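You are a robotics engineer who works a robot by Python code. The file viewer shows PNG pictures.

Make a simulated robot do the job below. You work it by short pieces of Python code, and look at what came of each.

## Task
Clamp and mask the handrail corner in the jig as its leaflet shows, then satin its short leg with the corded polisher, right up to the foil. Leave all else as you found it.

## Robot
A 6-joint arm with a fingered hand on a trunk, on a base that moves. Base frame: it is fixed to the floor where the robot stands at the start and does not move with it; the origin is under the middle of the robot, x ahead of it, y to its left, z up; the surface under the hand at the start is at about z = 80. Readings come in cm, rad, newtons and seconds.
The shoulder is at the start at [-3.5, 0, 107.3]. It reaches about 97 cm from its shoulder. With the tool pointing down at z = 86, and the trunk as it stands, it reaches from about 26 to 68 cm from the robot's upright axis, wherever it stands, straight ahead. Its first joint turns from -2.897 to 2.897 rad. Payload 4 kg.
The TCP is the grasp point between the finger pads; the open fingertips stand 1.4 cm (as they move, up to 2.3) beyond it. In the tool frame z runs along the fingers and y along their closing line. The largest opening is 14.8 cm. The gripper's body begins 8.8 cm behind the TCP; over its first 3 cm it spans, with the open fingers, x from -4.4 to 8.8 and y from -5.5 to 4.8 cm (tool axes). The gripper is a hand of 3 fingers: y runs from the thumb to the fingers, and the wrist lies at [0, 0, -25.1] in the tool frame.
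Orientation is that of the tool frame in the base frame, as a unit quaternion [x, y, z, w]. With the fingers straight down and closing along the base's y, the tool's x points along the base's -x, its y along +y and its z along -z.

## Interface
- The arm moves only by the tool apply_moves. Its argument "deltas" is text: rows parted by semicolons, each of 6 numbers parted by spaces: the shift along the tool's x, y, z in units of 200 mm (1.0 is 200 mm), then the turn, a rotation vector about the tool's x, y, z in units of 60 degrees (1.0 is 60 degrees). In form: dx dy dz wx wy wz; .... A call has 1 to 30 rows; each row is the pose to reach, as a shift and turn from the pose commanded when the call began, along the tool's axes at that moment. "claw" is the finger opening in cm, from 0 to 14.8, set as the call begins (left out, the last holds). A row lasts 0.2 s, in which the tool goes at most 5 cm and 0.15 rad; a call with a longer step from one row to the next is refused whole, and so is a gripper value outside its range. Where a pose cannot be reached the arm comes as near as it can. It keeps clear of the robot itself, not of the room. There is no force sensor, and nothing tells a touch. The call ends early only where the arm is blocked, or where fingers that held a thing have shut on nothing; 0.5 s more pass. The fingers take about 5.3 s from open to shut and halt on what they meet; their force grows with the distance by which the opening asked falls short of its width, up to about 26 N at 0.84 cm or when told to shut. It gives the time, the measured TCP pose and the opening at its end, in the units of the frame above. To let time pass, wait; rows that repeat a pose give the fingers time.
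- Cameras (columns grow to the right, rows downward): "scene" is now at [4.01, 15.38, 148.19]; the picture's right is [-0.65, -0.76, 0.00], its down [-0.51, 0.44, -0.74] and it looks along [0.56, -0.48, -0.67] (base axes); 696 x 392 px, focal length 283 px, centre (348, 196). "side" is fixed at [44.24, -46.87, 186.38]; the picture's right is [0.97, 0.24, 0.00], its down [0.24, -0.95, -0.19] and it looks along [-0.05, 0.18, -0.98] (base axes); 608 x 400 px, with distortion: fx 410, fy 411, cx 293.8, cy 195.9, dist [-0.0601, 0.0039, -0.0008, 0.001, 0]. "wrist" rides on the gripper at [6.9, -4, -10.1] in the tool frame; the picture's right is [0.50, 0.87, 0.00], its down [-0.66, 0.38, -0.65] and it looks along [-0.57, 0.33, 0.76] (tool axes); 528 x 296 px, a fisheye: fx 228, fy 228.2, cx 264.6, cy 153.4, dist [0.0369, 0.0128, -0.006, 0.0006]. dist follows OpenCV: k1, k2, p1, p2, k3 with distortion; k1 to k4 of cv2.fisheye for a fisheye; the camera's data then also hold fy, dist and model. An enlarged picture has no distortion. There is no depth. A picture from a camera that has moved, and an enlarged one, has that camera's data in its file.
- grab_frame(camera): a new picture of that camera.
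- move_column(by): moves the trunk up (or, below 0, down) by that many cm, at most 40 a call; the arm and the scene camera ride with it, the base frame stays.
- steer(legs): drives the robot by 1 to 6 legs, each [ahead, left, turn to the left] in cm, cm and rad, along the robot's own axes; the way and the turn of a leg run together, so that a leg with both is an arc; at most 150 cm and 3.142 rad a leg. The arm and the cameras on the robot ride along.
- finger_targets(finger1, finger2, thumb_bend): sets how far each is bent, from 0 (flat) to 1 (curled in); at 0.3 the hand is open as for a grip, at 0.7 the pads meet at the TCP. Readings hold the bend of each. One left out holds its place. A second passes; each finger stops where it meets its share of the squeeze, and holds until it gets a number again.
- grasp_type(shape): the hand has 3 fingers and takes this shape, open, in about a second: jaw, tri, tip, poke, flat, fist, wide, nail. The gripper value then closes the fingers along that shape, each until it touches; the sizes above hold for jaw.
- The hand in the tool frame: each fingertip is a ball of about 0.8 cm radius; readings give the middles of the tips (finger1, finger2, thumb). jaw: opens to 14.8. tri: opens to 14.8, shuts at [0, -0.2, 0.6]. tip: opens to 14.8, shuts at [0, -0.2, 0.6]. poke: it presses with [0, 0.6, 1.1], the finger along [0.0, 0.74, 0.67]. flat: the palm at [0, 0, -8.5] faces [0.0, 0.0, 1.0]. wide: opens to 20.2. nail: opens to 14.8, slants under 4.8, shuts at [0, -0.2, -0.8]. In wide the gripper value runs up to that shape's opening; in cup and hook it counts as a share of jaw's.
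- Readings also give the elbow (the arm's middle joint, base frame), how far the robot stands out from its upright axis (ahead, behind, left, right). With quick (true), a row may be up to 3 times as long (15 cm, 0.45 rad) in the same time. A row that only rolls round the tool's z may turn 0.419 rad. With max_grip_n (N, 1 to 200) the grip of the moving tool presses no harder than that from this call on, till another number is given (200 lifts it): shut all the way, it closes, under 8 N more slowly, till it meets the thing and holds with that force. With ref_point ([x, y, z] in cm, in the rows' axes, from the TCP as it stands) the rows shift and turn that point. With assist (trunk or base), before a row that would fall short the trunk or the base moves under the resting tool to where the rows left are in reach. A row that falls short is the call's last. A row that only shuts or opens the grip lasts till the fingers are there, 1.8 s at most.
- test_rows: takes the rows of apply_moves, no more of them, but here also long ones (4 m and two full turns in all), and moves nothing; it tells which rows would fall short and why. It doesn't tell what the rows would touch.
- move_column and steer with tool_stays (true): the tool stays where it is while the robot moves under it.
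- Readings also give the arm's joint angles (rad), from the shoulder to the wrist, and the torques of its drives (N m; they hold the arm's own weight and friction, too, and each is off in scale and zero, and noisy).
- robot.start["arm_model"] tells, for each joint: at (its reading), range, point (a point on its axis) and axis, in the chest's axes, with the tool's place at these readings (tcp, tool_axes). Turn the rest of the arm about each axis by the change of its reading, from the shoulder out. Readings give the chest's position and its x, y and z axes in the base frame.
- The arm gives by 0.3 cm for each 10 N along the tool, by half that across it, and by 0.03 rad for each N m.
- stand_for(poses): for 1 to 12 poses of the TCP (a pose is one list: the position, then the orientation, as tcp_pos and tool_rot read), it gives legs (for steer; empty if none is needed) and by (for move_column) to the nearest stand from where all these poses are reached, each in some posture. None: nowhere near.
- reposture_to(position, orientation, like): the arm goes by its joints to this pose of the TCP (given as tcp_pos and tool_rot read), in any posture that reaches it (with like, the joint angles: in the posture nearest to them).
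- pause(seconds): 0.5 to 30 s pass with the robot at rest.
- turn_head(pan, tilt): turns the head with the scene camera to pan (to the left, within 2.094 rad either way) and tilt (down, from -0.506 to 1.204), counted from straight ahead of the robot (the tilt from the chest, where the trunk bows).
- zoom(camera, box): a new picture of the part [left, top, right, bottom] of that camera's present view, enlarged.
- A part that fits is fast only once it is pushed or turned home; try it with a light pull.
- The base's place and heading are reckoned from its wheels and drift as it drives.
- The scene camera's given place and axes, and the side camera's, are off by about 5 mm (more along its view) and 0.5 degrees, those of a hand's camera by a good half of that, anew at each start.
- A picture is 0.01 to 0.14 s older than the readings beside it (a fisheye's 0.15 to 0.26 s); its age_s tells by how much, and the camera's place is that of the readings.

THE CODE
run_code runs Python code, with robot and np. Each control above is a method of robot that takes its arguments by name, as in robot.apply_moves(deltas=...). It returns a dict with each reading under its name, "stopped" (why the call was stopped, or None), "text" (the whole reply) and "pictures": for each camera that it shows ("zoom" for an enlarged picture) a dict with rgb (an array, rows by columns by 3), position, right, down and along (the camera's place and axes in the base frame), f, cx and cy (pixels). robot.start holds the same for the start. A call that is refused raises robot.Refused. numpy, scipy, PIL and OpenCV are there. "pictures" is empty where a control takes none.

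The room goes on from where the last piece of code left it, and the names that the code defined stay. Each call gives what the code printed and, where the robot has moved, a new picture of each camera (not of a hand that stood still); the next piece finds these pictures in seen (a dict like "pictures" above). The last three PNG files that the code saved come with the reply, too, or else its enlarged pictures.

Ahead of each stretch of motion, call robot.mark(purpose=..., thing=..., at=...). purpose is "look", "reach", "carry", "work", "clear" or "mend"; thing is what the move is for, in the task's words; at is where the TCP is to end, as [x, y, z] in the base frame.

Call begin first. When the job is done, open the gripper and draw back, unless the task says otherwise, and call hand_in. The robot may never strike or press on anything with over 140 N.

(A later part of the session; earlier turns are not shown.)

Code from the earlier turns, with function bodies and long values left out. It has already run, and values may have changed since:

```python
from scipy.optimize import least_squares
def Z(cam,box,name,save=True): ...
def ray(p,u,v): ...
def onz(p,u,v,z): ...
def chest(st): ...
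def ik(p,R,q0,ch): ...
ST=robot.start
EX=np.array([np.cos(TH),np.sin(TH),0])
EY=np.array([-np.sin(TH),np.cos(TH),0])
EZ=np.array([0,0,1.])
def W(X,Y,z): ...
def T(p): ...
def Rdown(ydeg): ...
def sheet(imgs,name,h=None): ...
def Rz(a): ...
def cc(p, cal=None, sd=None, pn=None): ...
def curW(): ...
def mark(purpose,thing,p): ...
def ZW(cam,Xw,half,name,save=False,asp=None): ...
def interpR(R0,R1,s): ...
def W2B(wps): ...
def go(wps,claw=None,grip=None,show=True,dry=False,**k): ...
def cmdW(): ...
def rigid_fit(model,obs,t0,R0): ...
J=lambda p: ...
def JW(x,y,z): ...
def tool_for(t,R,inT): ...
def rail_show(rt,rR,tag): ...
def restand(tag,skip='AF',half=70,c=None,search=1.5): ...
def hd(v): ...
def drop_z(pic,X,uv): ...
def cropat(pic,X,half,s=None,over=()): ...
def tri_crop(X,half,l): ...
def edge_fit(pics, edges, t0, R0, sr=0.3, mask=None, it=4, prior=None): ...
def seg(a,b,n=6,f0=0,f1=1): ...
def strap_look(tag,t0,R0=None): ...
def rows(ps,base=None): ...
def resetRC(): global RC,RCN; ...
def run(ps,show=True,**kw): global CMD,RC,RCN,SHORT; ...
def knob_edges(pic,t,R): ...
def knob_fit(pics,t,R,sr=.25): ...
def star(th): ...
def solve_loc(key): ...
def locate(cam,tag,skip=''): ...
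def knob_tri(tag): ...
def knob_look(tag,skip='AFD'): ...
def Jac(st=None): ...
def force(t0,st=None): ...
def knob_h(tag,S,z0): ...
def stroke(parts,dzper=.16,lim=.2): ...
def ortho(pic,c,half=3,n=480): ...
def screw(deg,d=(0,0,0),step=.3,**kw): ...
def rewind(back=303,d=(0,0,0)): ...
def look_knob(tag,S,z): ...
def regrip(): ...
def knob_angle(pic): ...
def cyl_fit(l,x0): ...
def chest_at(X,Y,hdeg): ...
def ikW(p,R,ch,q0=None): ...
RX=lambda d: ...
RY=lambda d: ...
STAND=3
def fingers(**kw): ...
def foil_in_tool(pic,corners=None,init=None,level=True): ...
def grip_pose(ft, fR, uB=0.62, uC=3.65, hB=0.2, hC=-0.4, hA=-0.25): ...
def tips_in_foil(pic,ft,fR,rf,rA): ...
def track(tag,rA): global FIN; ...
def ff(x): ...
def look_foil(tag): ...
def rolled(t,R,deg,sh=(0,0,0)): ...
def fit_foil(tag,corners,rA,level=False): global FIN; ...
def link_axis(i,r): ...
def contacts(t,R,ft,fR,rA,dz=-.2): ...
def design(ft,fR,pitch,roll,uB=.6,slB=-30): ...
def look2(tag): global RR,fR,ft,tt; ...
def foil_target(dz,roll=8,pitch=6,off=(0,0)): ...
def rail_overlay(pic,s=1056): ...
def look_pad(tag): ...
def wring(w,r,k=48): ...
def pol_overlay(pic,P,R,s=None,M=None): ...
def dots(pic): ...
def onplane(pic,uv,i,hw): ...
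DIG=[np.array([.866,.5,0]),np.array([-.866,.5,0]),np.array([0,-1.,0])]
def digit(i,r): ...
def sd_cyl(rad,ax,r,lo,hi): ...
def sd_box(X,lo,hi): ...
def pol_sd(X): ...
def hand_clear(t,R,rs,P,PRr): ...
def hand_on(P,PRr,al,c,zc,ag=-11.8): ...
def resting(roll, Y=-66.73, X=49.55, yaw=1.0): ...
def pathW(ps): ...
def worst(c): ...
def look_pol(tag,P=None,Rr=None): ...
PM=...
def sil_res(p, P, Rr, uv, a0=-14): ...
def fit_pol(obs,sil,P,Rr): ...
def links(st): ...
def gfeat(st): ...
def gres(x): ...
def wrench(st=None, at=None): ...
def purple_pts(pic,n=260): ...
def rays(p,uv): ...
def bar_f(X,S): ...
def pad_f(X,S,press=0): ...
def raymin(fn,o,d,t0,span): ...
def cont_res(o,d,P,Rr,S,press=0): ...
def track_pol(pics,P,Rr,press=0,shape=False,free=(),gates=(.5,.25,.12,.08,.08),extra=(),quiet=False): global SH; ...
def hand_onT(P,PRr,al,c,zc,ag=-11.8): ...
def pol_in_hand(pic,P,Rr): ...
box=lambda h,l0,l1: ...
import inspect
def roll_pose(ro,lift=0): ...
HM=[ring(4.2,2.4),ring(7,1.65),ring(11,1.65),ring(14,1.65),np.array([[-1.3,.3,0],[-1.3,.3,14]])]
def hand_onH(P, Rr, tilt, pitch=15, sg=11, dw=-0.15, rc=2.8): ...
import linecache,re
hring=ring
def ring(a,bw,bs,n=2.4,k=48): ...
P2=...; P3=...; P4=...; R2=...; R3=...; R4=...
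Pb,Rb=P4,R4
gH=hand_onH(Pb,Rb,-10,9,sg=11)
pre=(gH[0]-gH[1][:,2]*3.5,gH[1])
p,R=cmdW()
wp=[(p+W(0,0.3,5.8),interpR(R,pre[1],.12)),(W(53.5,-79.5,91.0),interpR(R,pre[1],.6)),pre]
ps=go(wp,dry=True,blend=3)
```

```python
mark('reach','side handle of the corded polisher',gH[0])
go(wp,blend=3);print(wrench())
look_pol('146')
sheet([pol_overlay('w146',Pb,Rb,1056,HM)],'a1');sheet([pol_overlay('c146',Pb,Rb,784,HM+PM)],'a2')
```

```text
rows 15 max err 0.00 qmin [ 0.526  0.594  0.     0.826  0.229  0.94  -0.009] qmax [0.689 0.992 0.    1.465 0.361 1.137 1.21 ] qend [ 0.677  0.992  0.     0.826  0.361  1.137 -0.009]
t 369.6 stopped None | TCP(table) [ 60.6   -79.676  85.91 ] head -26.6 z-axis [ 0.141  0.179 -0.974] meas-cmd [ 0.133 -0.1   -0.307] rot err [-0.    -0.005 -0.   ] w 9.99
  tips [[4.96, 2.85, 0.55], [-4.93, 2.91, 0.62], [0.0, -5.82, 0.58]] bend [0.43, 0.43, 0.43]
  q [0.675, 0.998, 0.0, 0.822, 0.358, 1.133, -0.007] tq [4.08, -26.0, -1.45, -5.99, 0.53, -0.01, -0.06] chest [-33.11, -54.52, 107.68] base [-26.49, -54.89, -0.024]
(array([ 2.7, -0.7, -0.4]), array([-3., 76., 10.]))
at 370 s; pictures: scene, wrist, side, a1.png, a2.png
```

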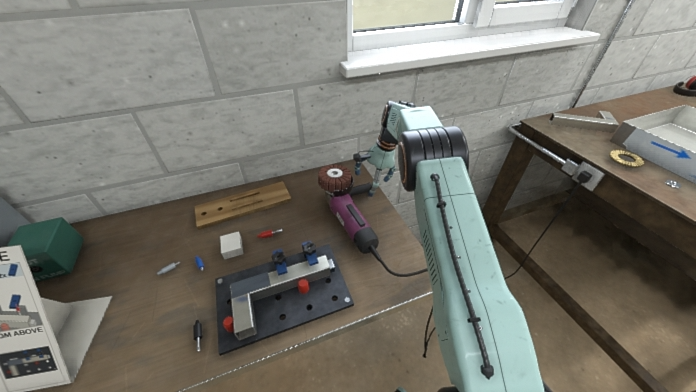

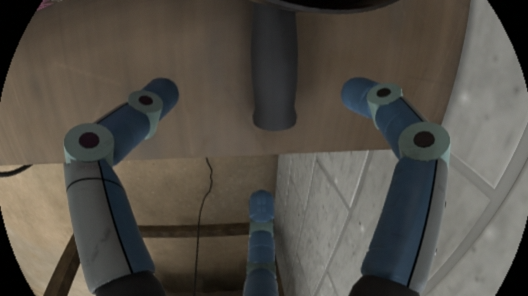

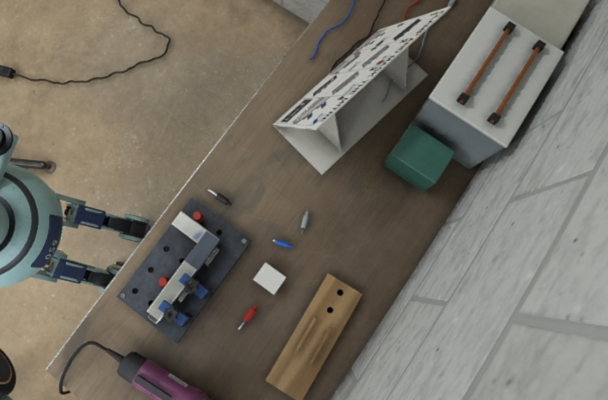

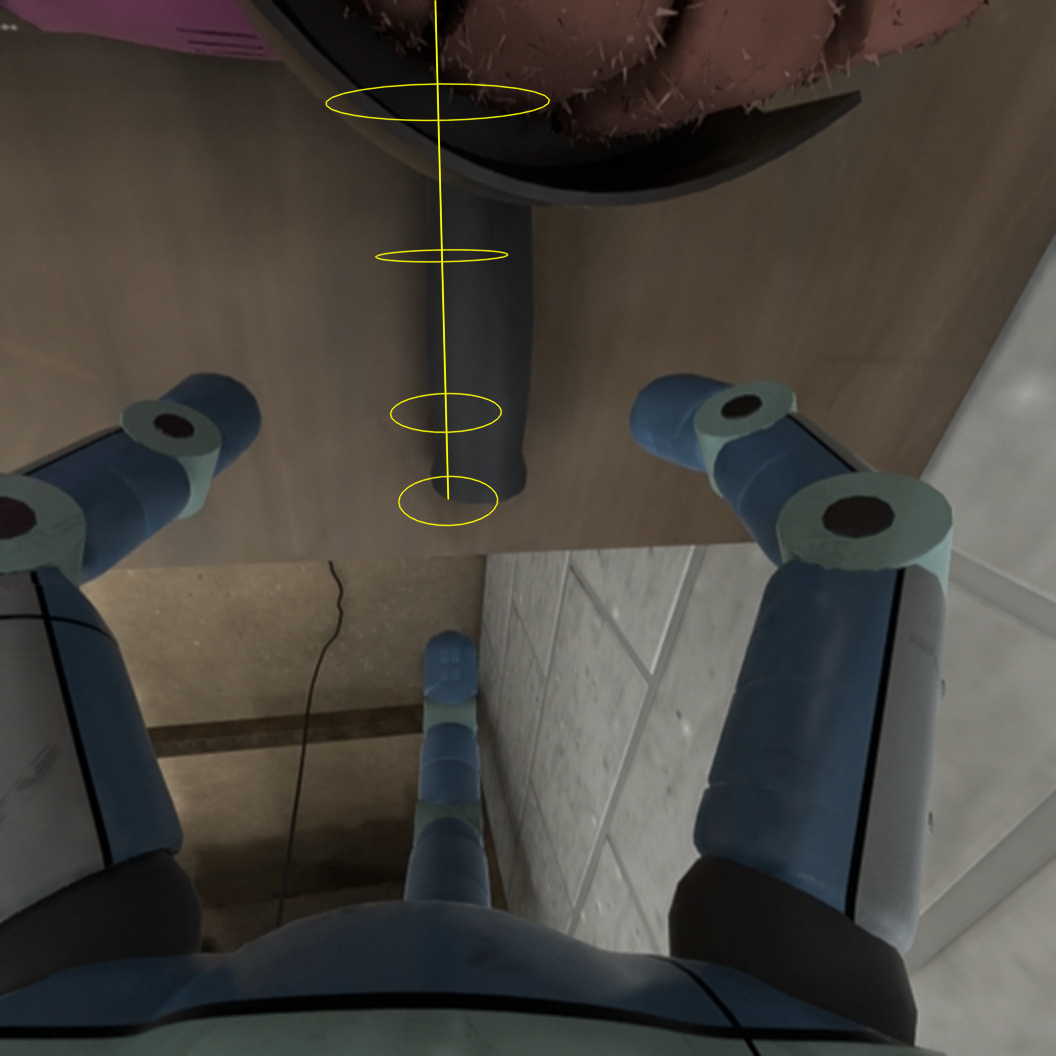

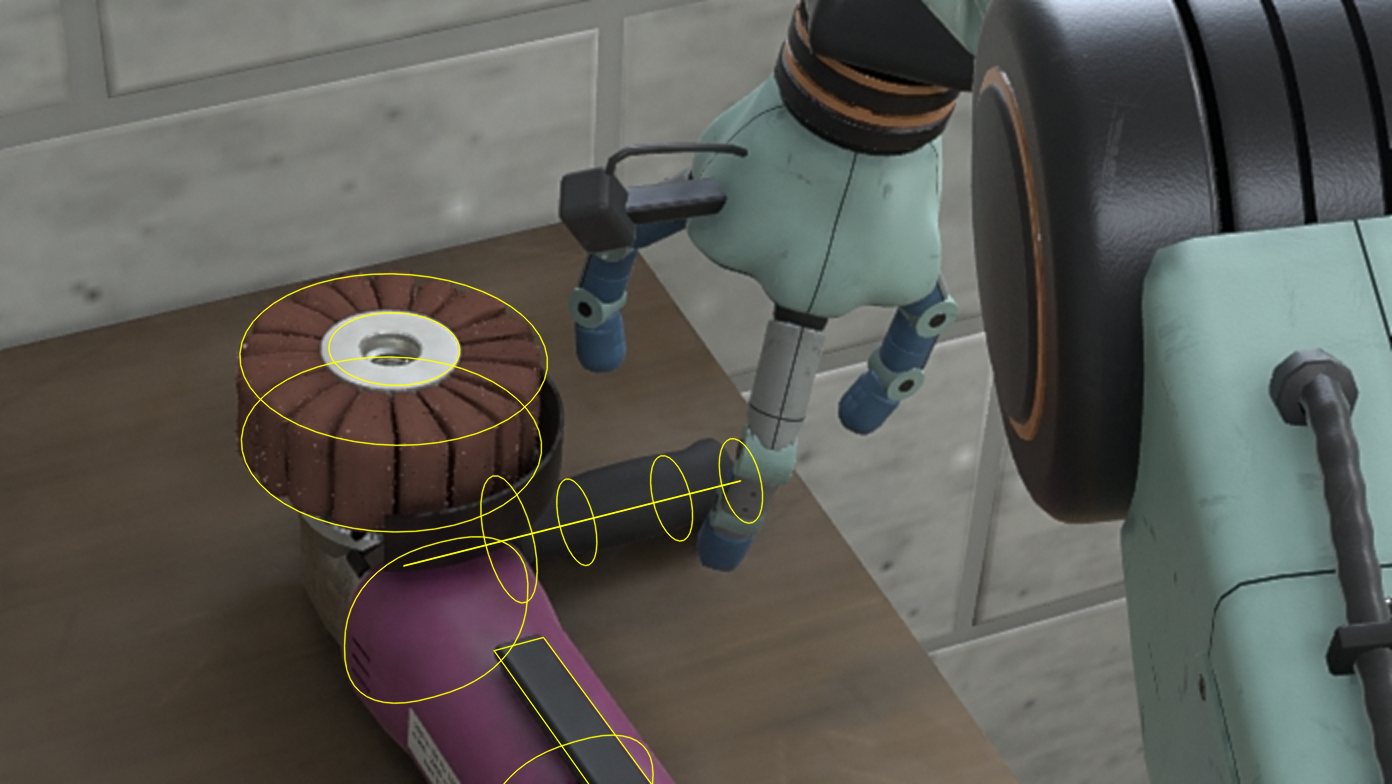

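```python
def stamp(p): p['stand']=STAND;p['st']=dict(ST);return p
a=stamp(Z('wrist',[215,10,335,140],'w146h',False));b=ZW('scene',Pb+Rb@np.array([0,-.5,10]),22,'c146h')
def gam(im,g=.5): return (255*(im/255.)**g).astype(np.uint8)
# tangent rays -> axis (a0,w0) and radius
obs=[('w146',424/2,300/2),('w146',534/2,300/2),('w146',426/2,350/2),('w146',532/2,350/2),('c146',600/2,467/2),('c146',625/2,551/2)]
def f(x):
    out=[]
    for n,u,v in obs:
        o,d=ray(cc(n),u,v);o=Rb.T@(o-Pb);d=Rb.T@d;nn=np.array([d[1],-d[0]])/np.hypot(d[0],d[1]);out.append(abs((x[:2]-o[:2])@nn)-x[2])
    return out
s=least_squares(f,[-.3,-.5,1.6]);print(s.x,s.fun);HA,HW,HR=s.x
HM=[hring(4.2,2.4,HA,HW),hring(8.5,HR,HA,HW),hring(12,1.45,HA,HW),hring(13.5,1.65,HA,HW),np.array([[HA,HW,0],[HA,HW,14]])]
sheet([gam(pol_overlay('w146h',Pb,Rb,800,HM))],'a1');sheet([gam(pol_overlay('c146h',Pb,Rb,700,HM))],'a2')
print(T(Pb+Rb@[HA,HW,13.5]))
```

```text
[-0.103 -0.545  1.596] [-0.034 -0.059 -0.024 -0.013  0.075  0.055]
[ 62.276 -79.794  81.538]
at 370 s; pictures: a1.png, a2.png
```

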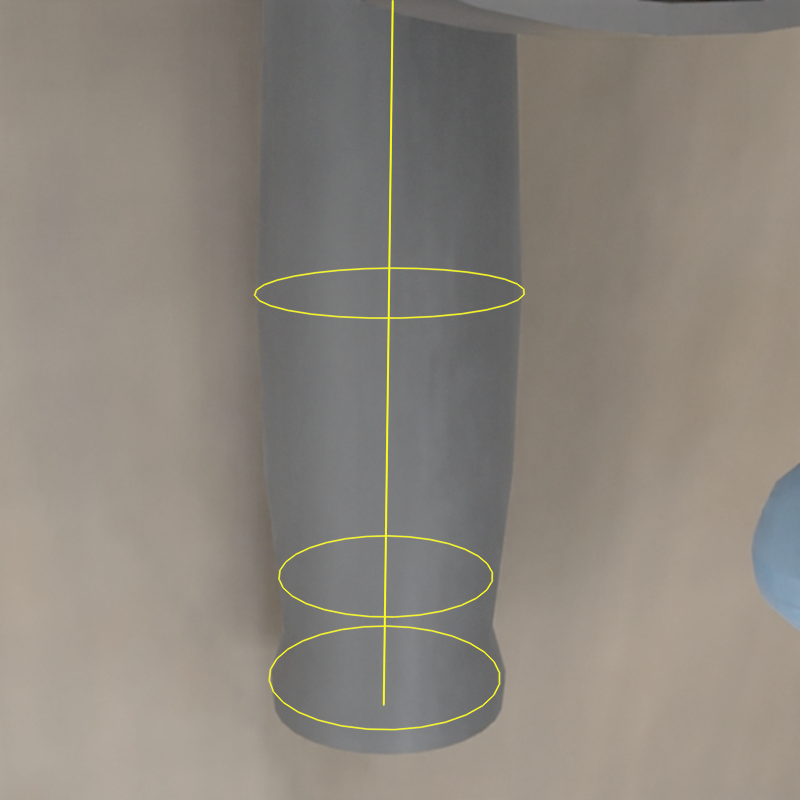

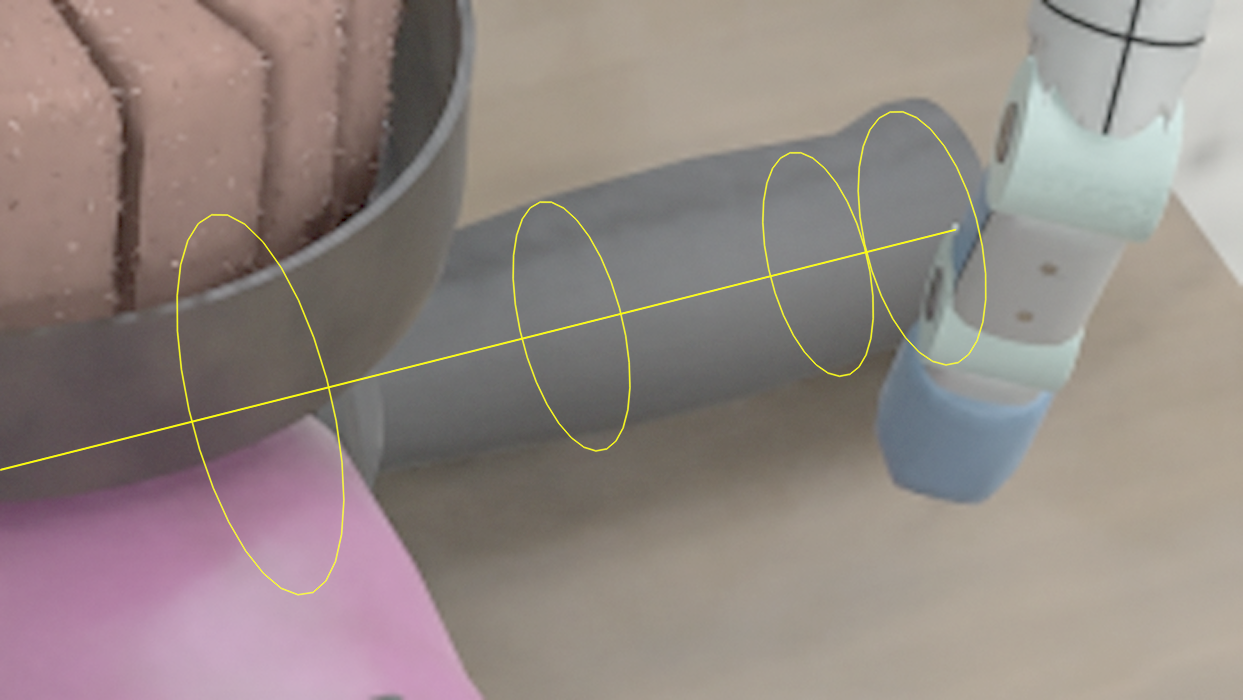

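```python
HA,HW=-0.1,-0.45
def pol_sd(X):
    a,w,s=X.T;rb=np.interp(a,[-25.4,-24.5,-20,-8.5,-4.3,1,3.3],[2.7,3.2,3.1,3.05,3.55,3.2,2.6]);rr=np.hypot(w,s);k=rr/np.maximum((abs(w)**2.4+abs(s)**2.4)**(1/2.4),1e-6)
    ang=np.degrees(np.arctan2(s,-a))
    return dict(barrel=sd_cyl(rr,a,rb*k,-25.4,3.3),paddle=sd_box(X,[-19.9,3,-.95],[-10.5,3.85,.95]),wheel=sd_cyl(np.hypot(a,s),w,5.4,4.8,8.9),
      guard=np.where((ang>-25)|(ang<-170),sd_cyl(np.hypot(a,s),w,6.0,3.6,6.0),9),handle=np.minimum(sd_cyl(np.hypot(a-HA,w-HW),s,1.65,3,14),sd_cyl(np.hypot(a-HA,w-HW),s,2.4,3.6,4.8)))
def hand_onH(P,Rr,tilt,pitch=15,sg=11,dw=-.15,rc=2.8,yaw=None):
    yaw=np.arctan2(T(Rr[:,0])[1],T(Rr[:,0])[0]) if yaw is None else np.radians(yaw);R=Rz(yaw)@RX(-tilt)@RY(-pitch)@Rdown(-30)
    m=(DIG[0]+DIG[2])/2*rc+[0,0,.58];return P+Rr@np.array([HA,HW+dw,sg])-R@m,R
for tilt in [-7,-10]:
  for pitch in [5,7,9]:
    t,R=hand_onH(Pb,Rb,tilt,pitch);print(tilt,pitch,T(t),hand_clear(t,R,5.8,Pb,Rb),'f2 tip',T(t+R@(DIG[1]*5.8+[0,0,.58])));print(ik(*W2B([(t,R)])[0],np.array(ST['joint angles']),chest(ST)))
print([T(onz(cc('w146'),u/2,v/2,80)) for u,v in [(330,561),(486,554),(700,545)]])
```

```text
-7 5 [ 62.155 -78.763  82.083] {'f1': {'table': 1.55}, 'f2': {'table': 0.05}, 'th': {'table': 0.68}, 'body': {}, 'cam': {'wheel': 0.27}} f2 tip [ 62.647 -84.429  80.803]
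(array([0.627, 1.18 , 0.   , 0.537, 0.256, 1.257, 0.099]), np.float64(5.3186178029044936e-14))
-7 7 [ 62.135 -78.765  82.081] {'f1': {}, 'f2': {'table': 0.05}, 'th': {'table': 0.51}, 'body': {}, 'cam': {'wheel': 0.2}} f2 tip [ 62.647 -84.429  80.803]
(array([0.631, 1.124, 0.   , 0.657, 0.28 , 1.164, 0.071]), np.float64(4.3893196406897947e-14))
-7 9 [ 62.115 -78.766  82.078] {'f1': {}, 'f2': {'table': 0.05}, 'th': {'table': 0.33}, 'body': {}, 'cam': {'wheel': 0.12}} f2 tip [ 62.647 -84.429  80.803]
(array([0.635, 1.081, 0.   , 0.752, 0.305, 1.085, 0.042]), np.float64(2.2307862134781886e-12))
-10 5 [ 62.157 -78.783  82.006] {'f1': {}, 'f2': {'table': -0.32}, 'th': {'table': 0.76}, 'body': {}, 'cam': {'wheel': 0.6}} f2 tip [ 62.642 -84.373  80.43 ]
(array([0.644, 1.23 , 0.   , 0.443, 0.305, 1.325, 0.085]), np.float64(6.786326749486569e-12))
-10 7 [ 62.137 -78.784  82.004] {'f1': {}, 'f2': {'table': -0.32}, 'th': {'table': 0.59}, 'body': {}, 'cam': {'wheel': 0.54}} f2 tip [ 62.642 -84.373  80.43 ]
(array([0.648, 1.16 , 0.   , 0.594, 0.329, 1.219, 0.05 ]), np.float64(2.918294373952909e-14))
-10 9 [ 62.116 -78.785  82.001] {'f1': {}, 'f2': {'table': -0.32}, 'th': {'table': 0.42}, 'body': {}, 'cam': {'wheel': 0.46}} f2 tip [ 62.642 -84.373  80.43 ]
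(array([0.652, 1.111, 0.   , 0.7  , 0.356, 1.135, 0.018]), np.float64(1.5196713804463258e-14))
[array([ 56.86 , -84.158,  80.   ]), array([ 63.262, -84.123,  80.   ]), array([ 73.182, -84.101,  80.   ])]
at 370 s; pictures: none, as the robot has not moved
```

```python
gH=hand_onH(Pb,Rb,-13,9,sg=10.9,dw=-.1)
print(hand_clear(*gH,[4.4,7.6,4.4],Pb,Rb),T(gH[0]+gH[1]@(DIG[1]*7.6+[0,0,.58])))
mark('reach','side handle of the corded polisher',gH[0])
fingers(finger1=.51,finger2=.33,thumb_bend=.51)
go([(gH[0]+W(-.05,0.05,.2),gH[1])],v=1.5);print(wrench())
look_pol('147')
sheet([pol_overlay('w147',Pb,Rb,1056,HM)],'a1');sheet([pol_overlay('c147',Pb,Rb,784,HM+PM)],'a2')
def tipsP(P,Rr):
    t,R=curW();return ((t+np.array(ST['fingertips'])@R.T-P)@Rr).round(2)
print(tipsP(Pb,Rb))
```

```text
{'f1': {'handle': 1.37}, 'f2': {'table': -1.04}, 'th': {'handle': 1.39, 'table': 0.59}, 'body': {}, 'cam': {'wheel': 0.88}} [ 62.768 -85.951  79.713]
t 370.6 stopped None | TCP(table) [ 60.581 -79.683  85.92 ] head -26.8 z-axis [ 0.141  0.179 -0.974] meas-cmd [ 0.115 -0.107 -0.297] rot err [-0.    -0.005  0.002] w 6.03
  tips [[3.83, 2.2, 0.65], [-6.56, 3.83, 0.63], [-0.04, -4.32, 0.63]] bend [0.51, 0.33, 0.51]
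  q [0.675, 0.998, 0.0, 0.826, 0.358, 1.131, -0.007] tq [4.04, -25.76, -1.69, -6.44, 0.38, 0.03, -0.01] chest [-33.12, -54.52, 107.68] base [-26.49, -54.89, -0.024]
rows 5 max err 0.00 qmin [ 0.667  1.008  0.     0.652  0.367  1.141 -0.009] qmax [0.676 1.137 0.    0.808 0.404 1.187 0.001] qend [0.667 1.137 0.    0.652 0.404 1.187 0.001]
t 372.0 stopped None | TCP(table) [ 62.255 -78.712  81.93 ] head -26.8 z-axis [ 0.136  0.227 -0.964] meas-cmd [ 0.192 -0.056 -0.251] rot err [-0.    -0.007  0.001] w 6.02
  tips [[3.83, 2.2, 0.65], [-6.56, 3.83, 0.63], [-0.04, -4.32, 0.63]] bend [0.51, 0.33, 0.51]
  q [0.665, 1.143, 0.0, 0.644, 0.398, 1.185, 0.007] tq [3.99, -26.92, -1.37, -5.95, 0.54, -0.02, -0.05] chest [-33.12, -54.52, 107.68] base [-26.49, -54.89, -0.024]
(array([ 5. , -1.8, -0.6]), array([ 30., 131.,  32.]))
[[ 3.79  0.23 10.18]
 [ 0.18 -1.91 19.82]
 [-3.63 -1.32 10.13]]
at 372 s; pictures: scene, wrist, side, a1.png, a2.png
```

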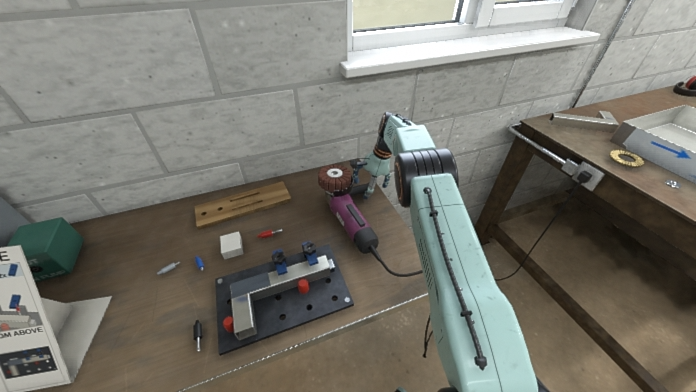

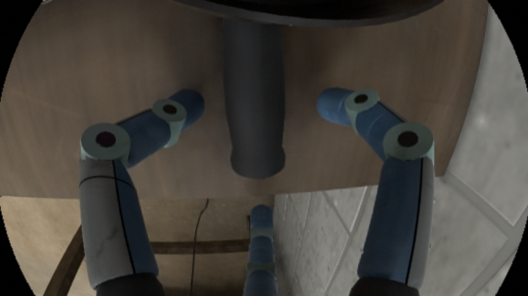

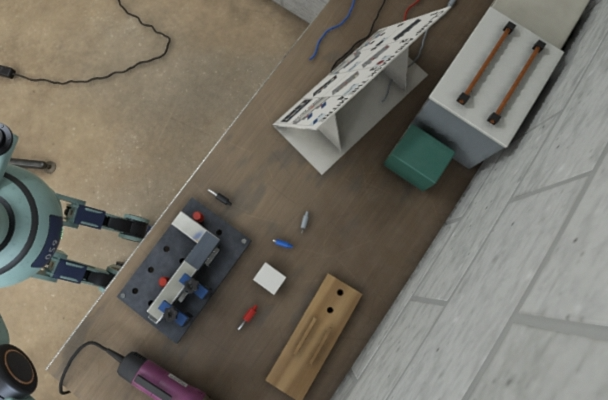

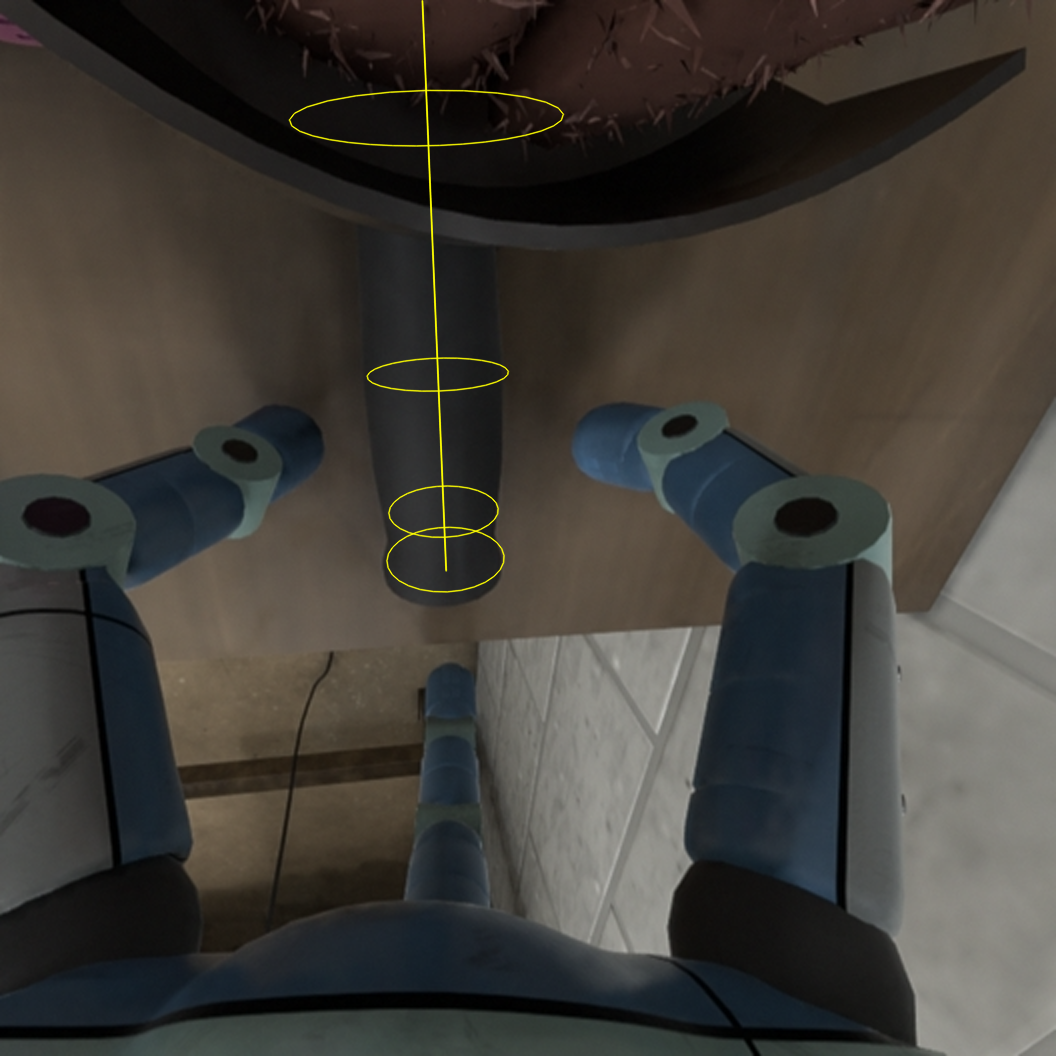

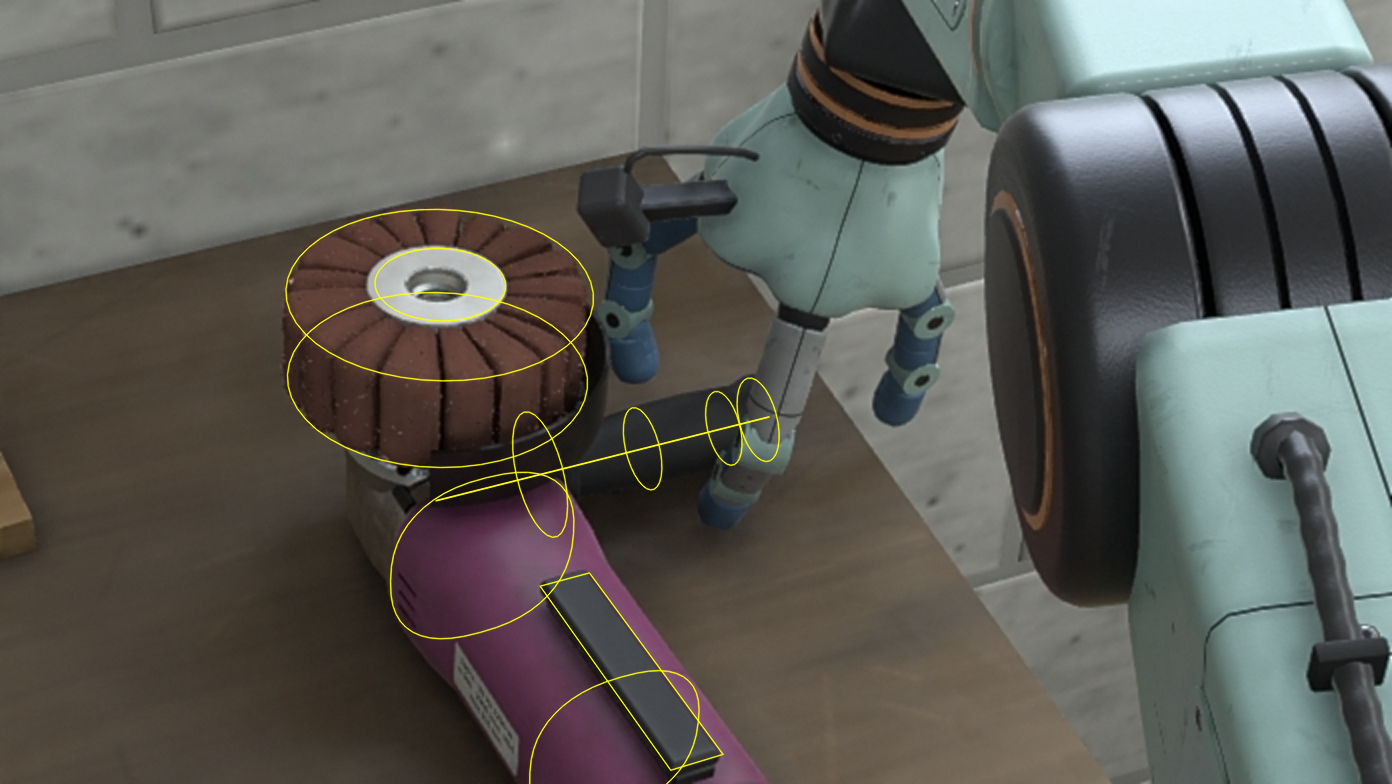

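```python
T0=np.array(ST['joint torques'])
fingers(finger1=.69,thumb_bend=.66);print(wrench(),force(T0));print(tipsP(Pb,Rb))
look_pol('148')
sheet([pol_overlay('w148',Pb,Rb,1056,HM)],'a1');sheet([pol_overlay('c148',Pb,Rb,784,HM+PM)],'a2')
```

```text
t 373.3 stopped None | TCP(table) [ 62.13  -78.385  82.05 ] head -26.6 z-axis [ 0.135  0.229 -0.964] meas-cmd [ 0.065  0.27  -0.131] rot err [ 0.002 -0.006 -0.002] w 2.16
  tips [[2.21, 1.87, 1.09], [-6.56, 3.83, 0.63], [-0.03, -0.95, 0.35]] bend [0.58, 0.33, 0.67]
  q [0.663, 1.14, 0.0, 0.653, 0.4, 1.182, 0.005] tq [8.1, -29.25, -1.53, -7.78, -0.29, -1.37, -0.06] chest [-33.11, -54.47, 107.68] base [-26.49, -54.89, -0.024]
(array([ 4.8,  3.3, -2.8]), array([ 58., 196.,  51.])) [-2.887  6.053 -1.998]
[[ 2.71 -0.51 10.97]
 [ 0.09 -1.83 19.48]
 [-0.92 -0.59 11.54]]
at 373 s; pictures: scene, wrist, side, a1.png, a2.png
```

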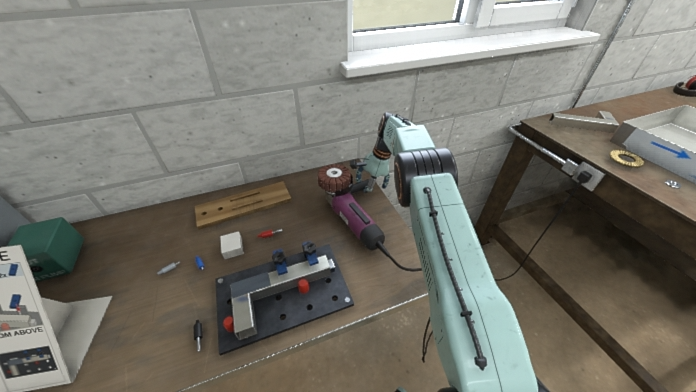

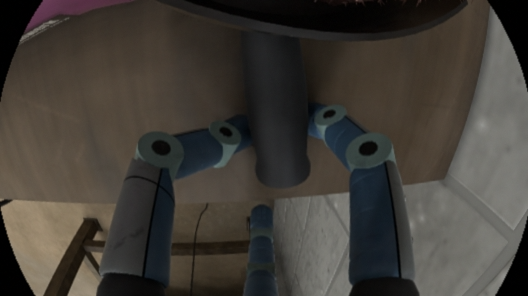

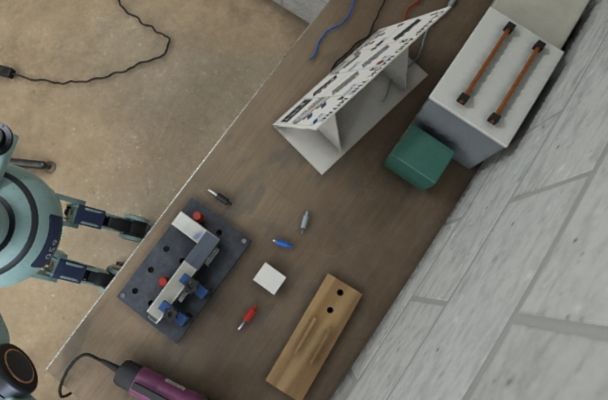

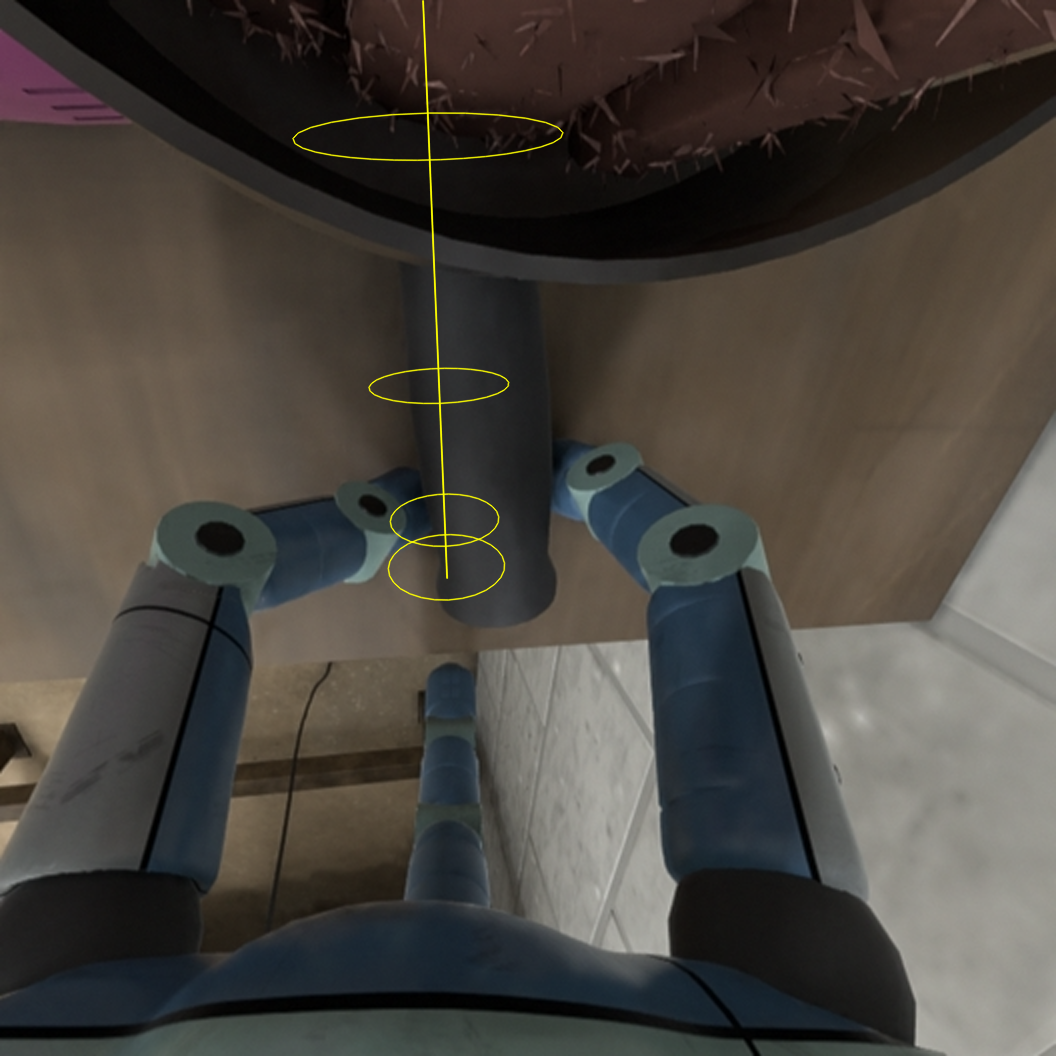

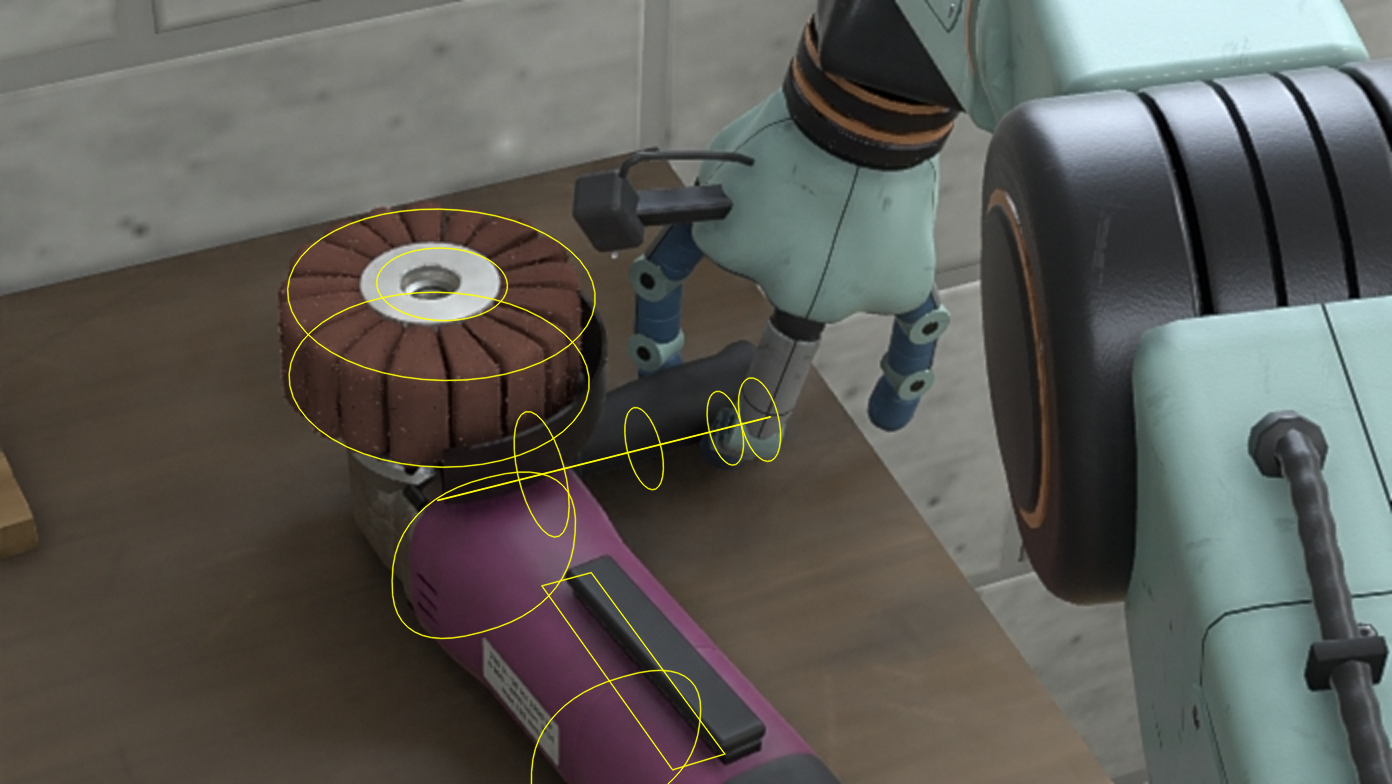

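```python
b=ZW('scene',Pb-Rb[:,0]*9+EZ*1,75,'c148b')
Pe,Re=resting(0,Y=-68.5,X=49.9,yaw=9.5)
P3,R3=track_pol(['c148b'],Pe,Re)
print(T(P3),tipsP(P3,R3))
sheet([pol_overlay('w148',P3,R3,1056,HM)],'a1');sheet([pol_overlay('c148b',P3,R3,784,HM+PM)],'a2')
```

```text
res 0.016 {'c148b': [79, 67, 36]} axis@grip [ 49.943 -68.581  83.646] a [ 0.986  0.152 -0.069] roll -2.0
[ 61.577 -66.785  82.831] [[ 1.79 -0.71 10.69]
 [-1.42 -2.5  18.91]
 [-1.87 -0.89 10.99]]
at 373 s; pictures: a1.png, a2.png
```

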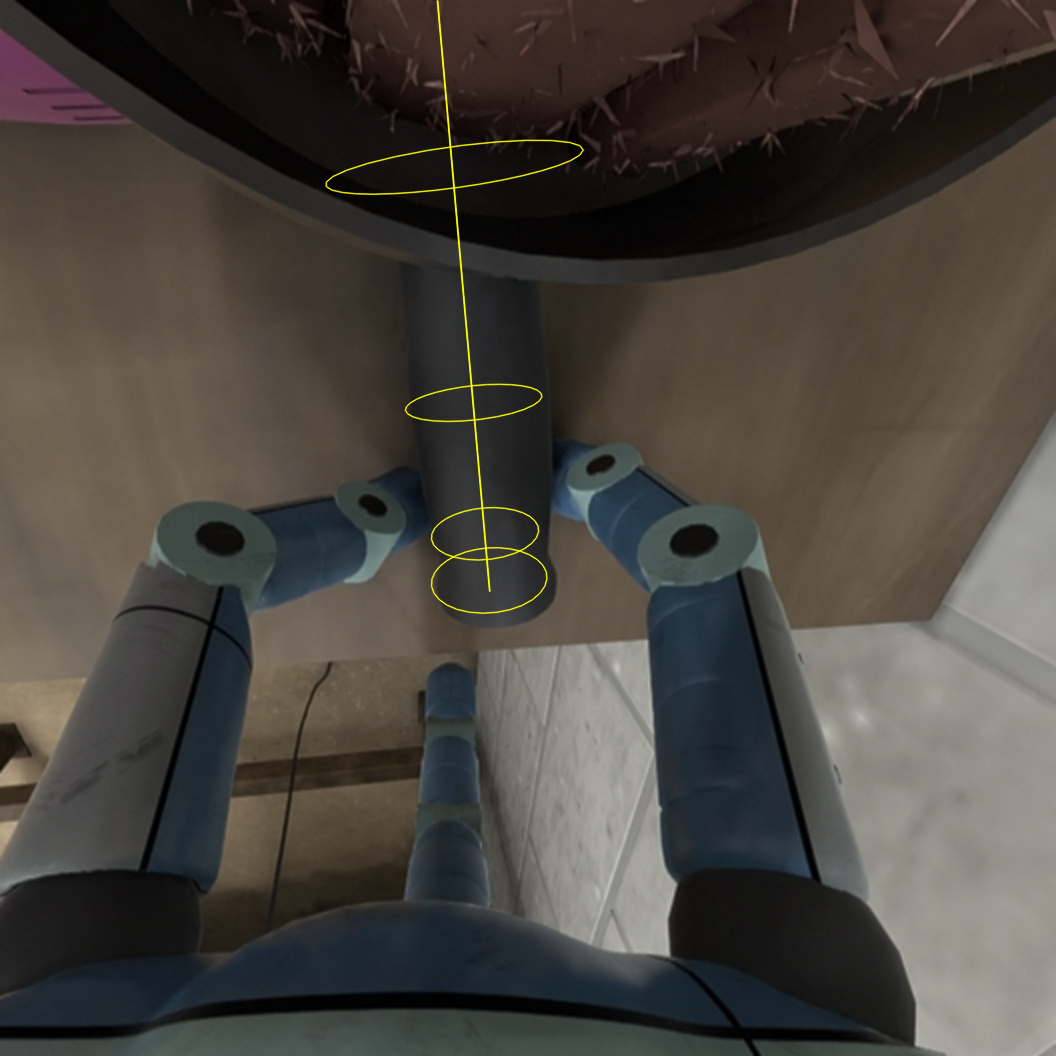

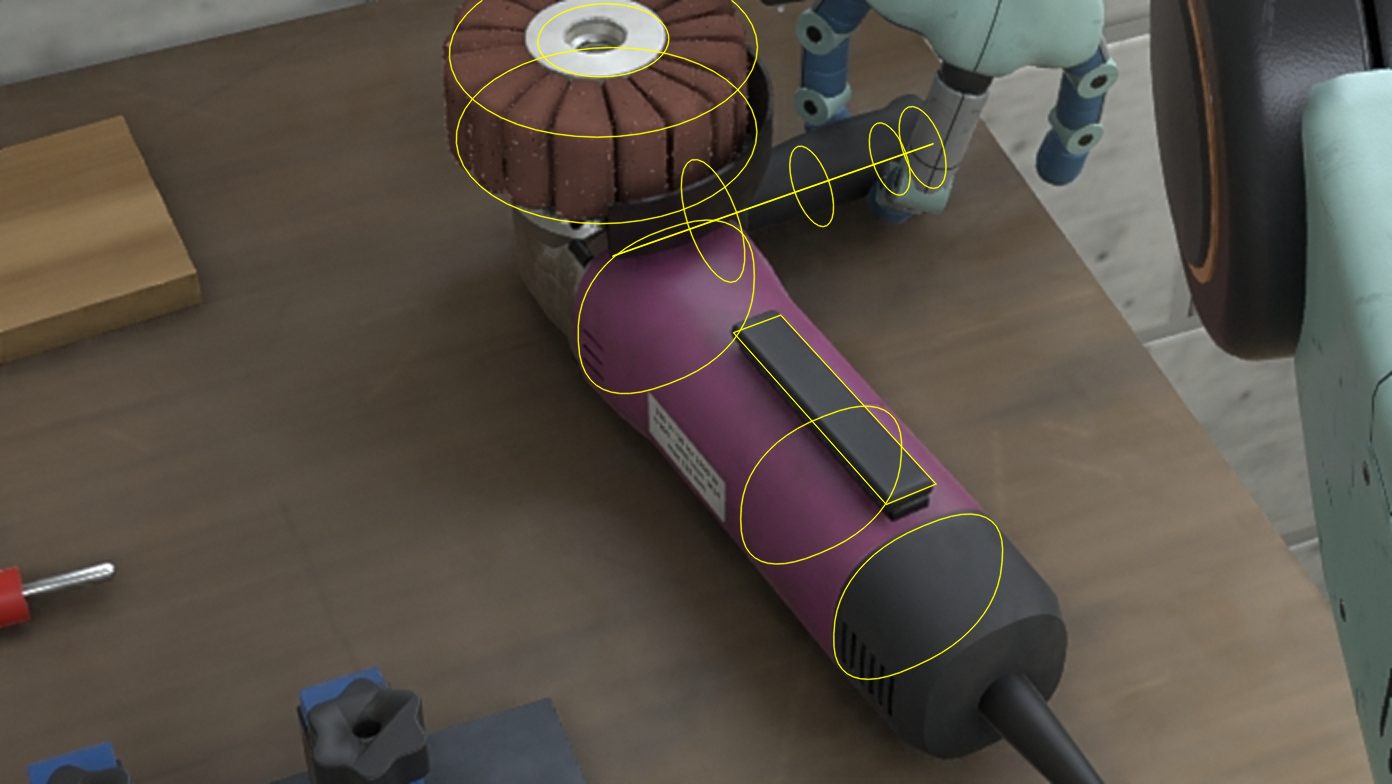

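```python
print('tray corner',T(onz(cc('c148b'),200/2,304/2,80)))
t,R=curW();tp=np.array(ST['fingertips']);MP=(tp[0]+tp[2])/2;pin0=t+R@MP;p0,Rc0=cmdW();off=p0-t
def pol_at(ro):
    f=(ro+2)/75.5;yaw=8.8-4.3*f;h=3.15+.9*np.sin(np.radians(2*max(ro,0)))
    Rr=Rz(np.radians(yaw))@RY(3-4*f)@RX(-ro)@np.c_[EX,EZ,-EY];return W(61.55-.4*f,-66.7+3.3*f,80+h),Rr
Pa,Ra=pol_at(-2);q=Ra.T@(pin0-Pa);print(q)
def hand_at(ro):
    f=(ro+2)/75.5;P,Rr=pol_at(ro);Rh=Rz(np.radians(4.5))@RX(-30*f)@Rz(np.radians(-4.5))@Rc0;return P+Rr@q-Rh@MP+off*max(0,1-4*f),Rh
for ro in [-2,8,18,28,38,50,62,73.5]:
    h=hand_at(ro);print(ro,T(h[0]),worst({k:v for k,v in hand_clear(*h,[2.8,7.6,1.7],*pol_at(ro)).items() if k in('f2','body','cam')}))
go([hand_at(ro) for ro in [8,18,28,38,50,62,73.5]],dry=True)
mark('work','side handle of the corded polisher',hand_at(73.5)[0])
go([hand_at(ro) for ro in [8,18,28,38]],v=1.6,w=.07);print(wrench())
b=ZW('scene',Pb-Rb[:,0]*8+EZ*3,75,'c149');a=stamp(Z('wrist',[110,0,450,296],'w149',False))
P3,R3=track_pol(['c149'],*pol_at(38));print(T(P3),tipsP(P3,R3))
sheet([pol_overlay('w149',P3,R3,800,HM)],'a1');sheet([pol_overlay('c149',P3,R3,784,HM+PM)],'a2')
```

```text
tray corner [ 66.787 -52.368  80.   ]
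[-0.035 -1.119 10.94 ]
-2 [ 62.06  -78.654  82.173] (-0.85, 'f2', 'table')
8 [ 62.042 -78.141  84.32 ] (9, '', '')
18 [ 61.938 -77.314  86.493] (9, '', '')
28 [ 61.729 -76.291  88.593] (9, '', '')
38 [ 61.461 -74.959  90.475] (9, '', '')
50 [ 61.082 -72.988  92.351] (9, '', '')
62 [ 60.667 -70.666  93.734] (9, '', '')
73.5 [ 60.264 -68.182  94.557] (9, '', '')
rows 10 max err 0.00 qmin [ 0.341  0.708  0.     0.676 -0.268  0.992  0.01 ] qmax [0.662 1.115 0.    1.11  0.387 1.173 0.56 ] qend [ 0.341  0.708  0.     1.11  -0.268  0.997  0.56 ]
rows 7 max err 0.00 qmin [0.535 0.847 0.    0.677 0.091 1.03  0.01 ] qmax [0.661 1.115 0.    0.955 0.386 1.173 0.221] qend [0.535 0.847 0.    0.955 0.091 1.03  0.221]
t 375.3 stopped None | TCP(table) [ 61.698 -74.899  90.32 ] head -25.2 z-axis [ 0.161 -0.038 -0.986] meas-cmd [ 0.236  0.061 -0.155] rot err [-0.001 -0.    -0.005] w 2.11
  tips [[2.09, 1.5, 1.1], [-6.56, 3.83, 0.63], [0.0, -1.32, 0.16]] bend [0.59, 0.33, 0.64]
  q [0.534, 0.855, 0.0, 0.949, 0.091, 1.026, 0.216] tq [5.8, -27.27, -1.27, -8.89, -0.5, -1.05, 0.02] chest [-33.12, -54.47, 107.68] base [-26.49, -54.89, -0.024]
(array([-7. ,  4.1, -3.6]), array([  -8., -117.,    6.]))
res 0.008 {'c149': [84, 41, 33]} axis@grip [ 49.825 -66.328  83.555] a [ 0.991  0.129 -0.03 ] roll 40.6
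[ 61.52  -64.8    83.199] [[ 1.21 -1.09 11.09]
 [-1.56 -6.28 17.87]
 [-2.41 -1.   11.44]]
at 375 s; pictures: scene, wrist, side, a1.png, a2.png
```

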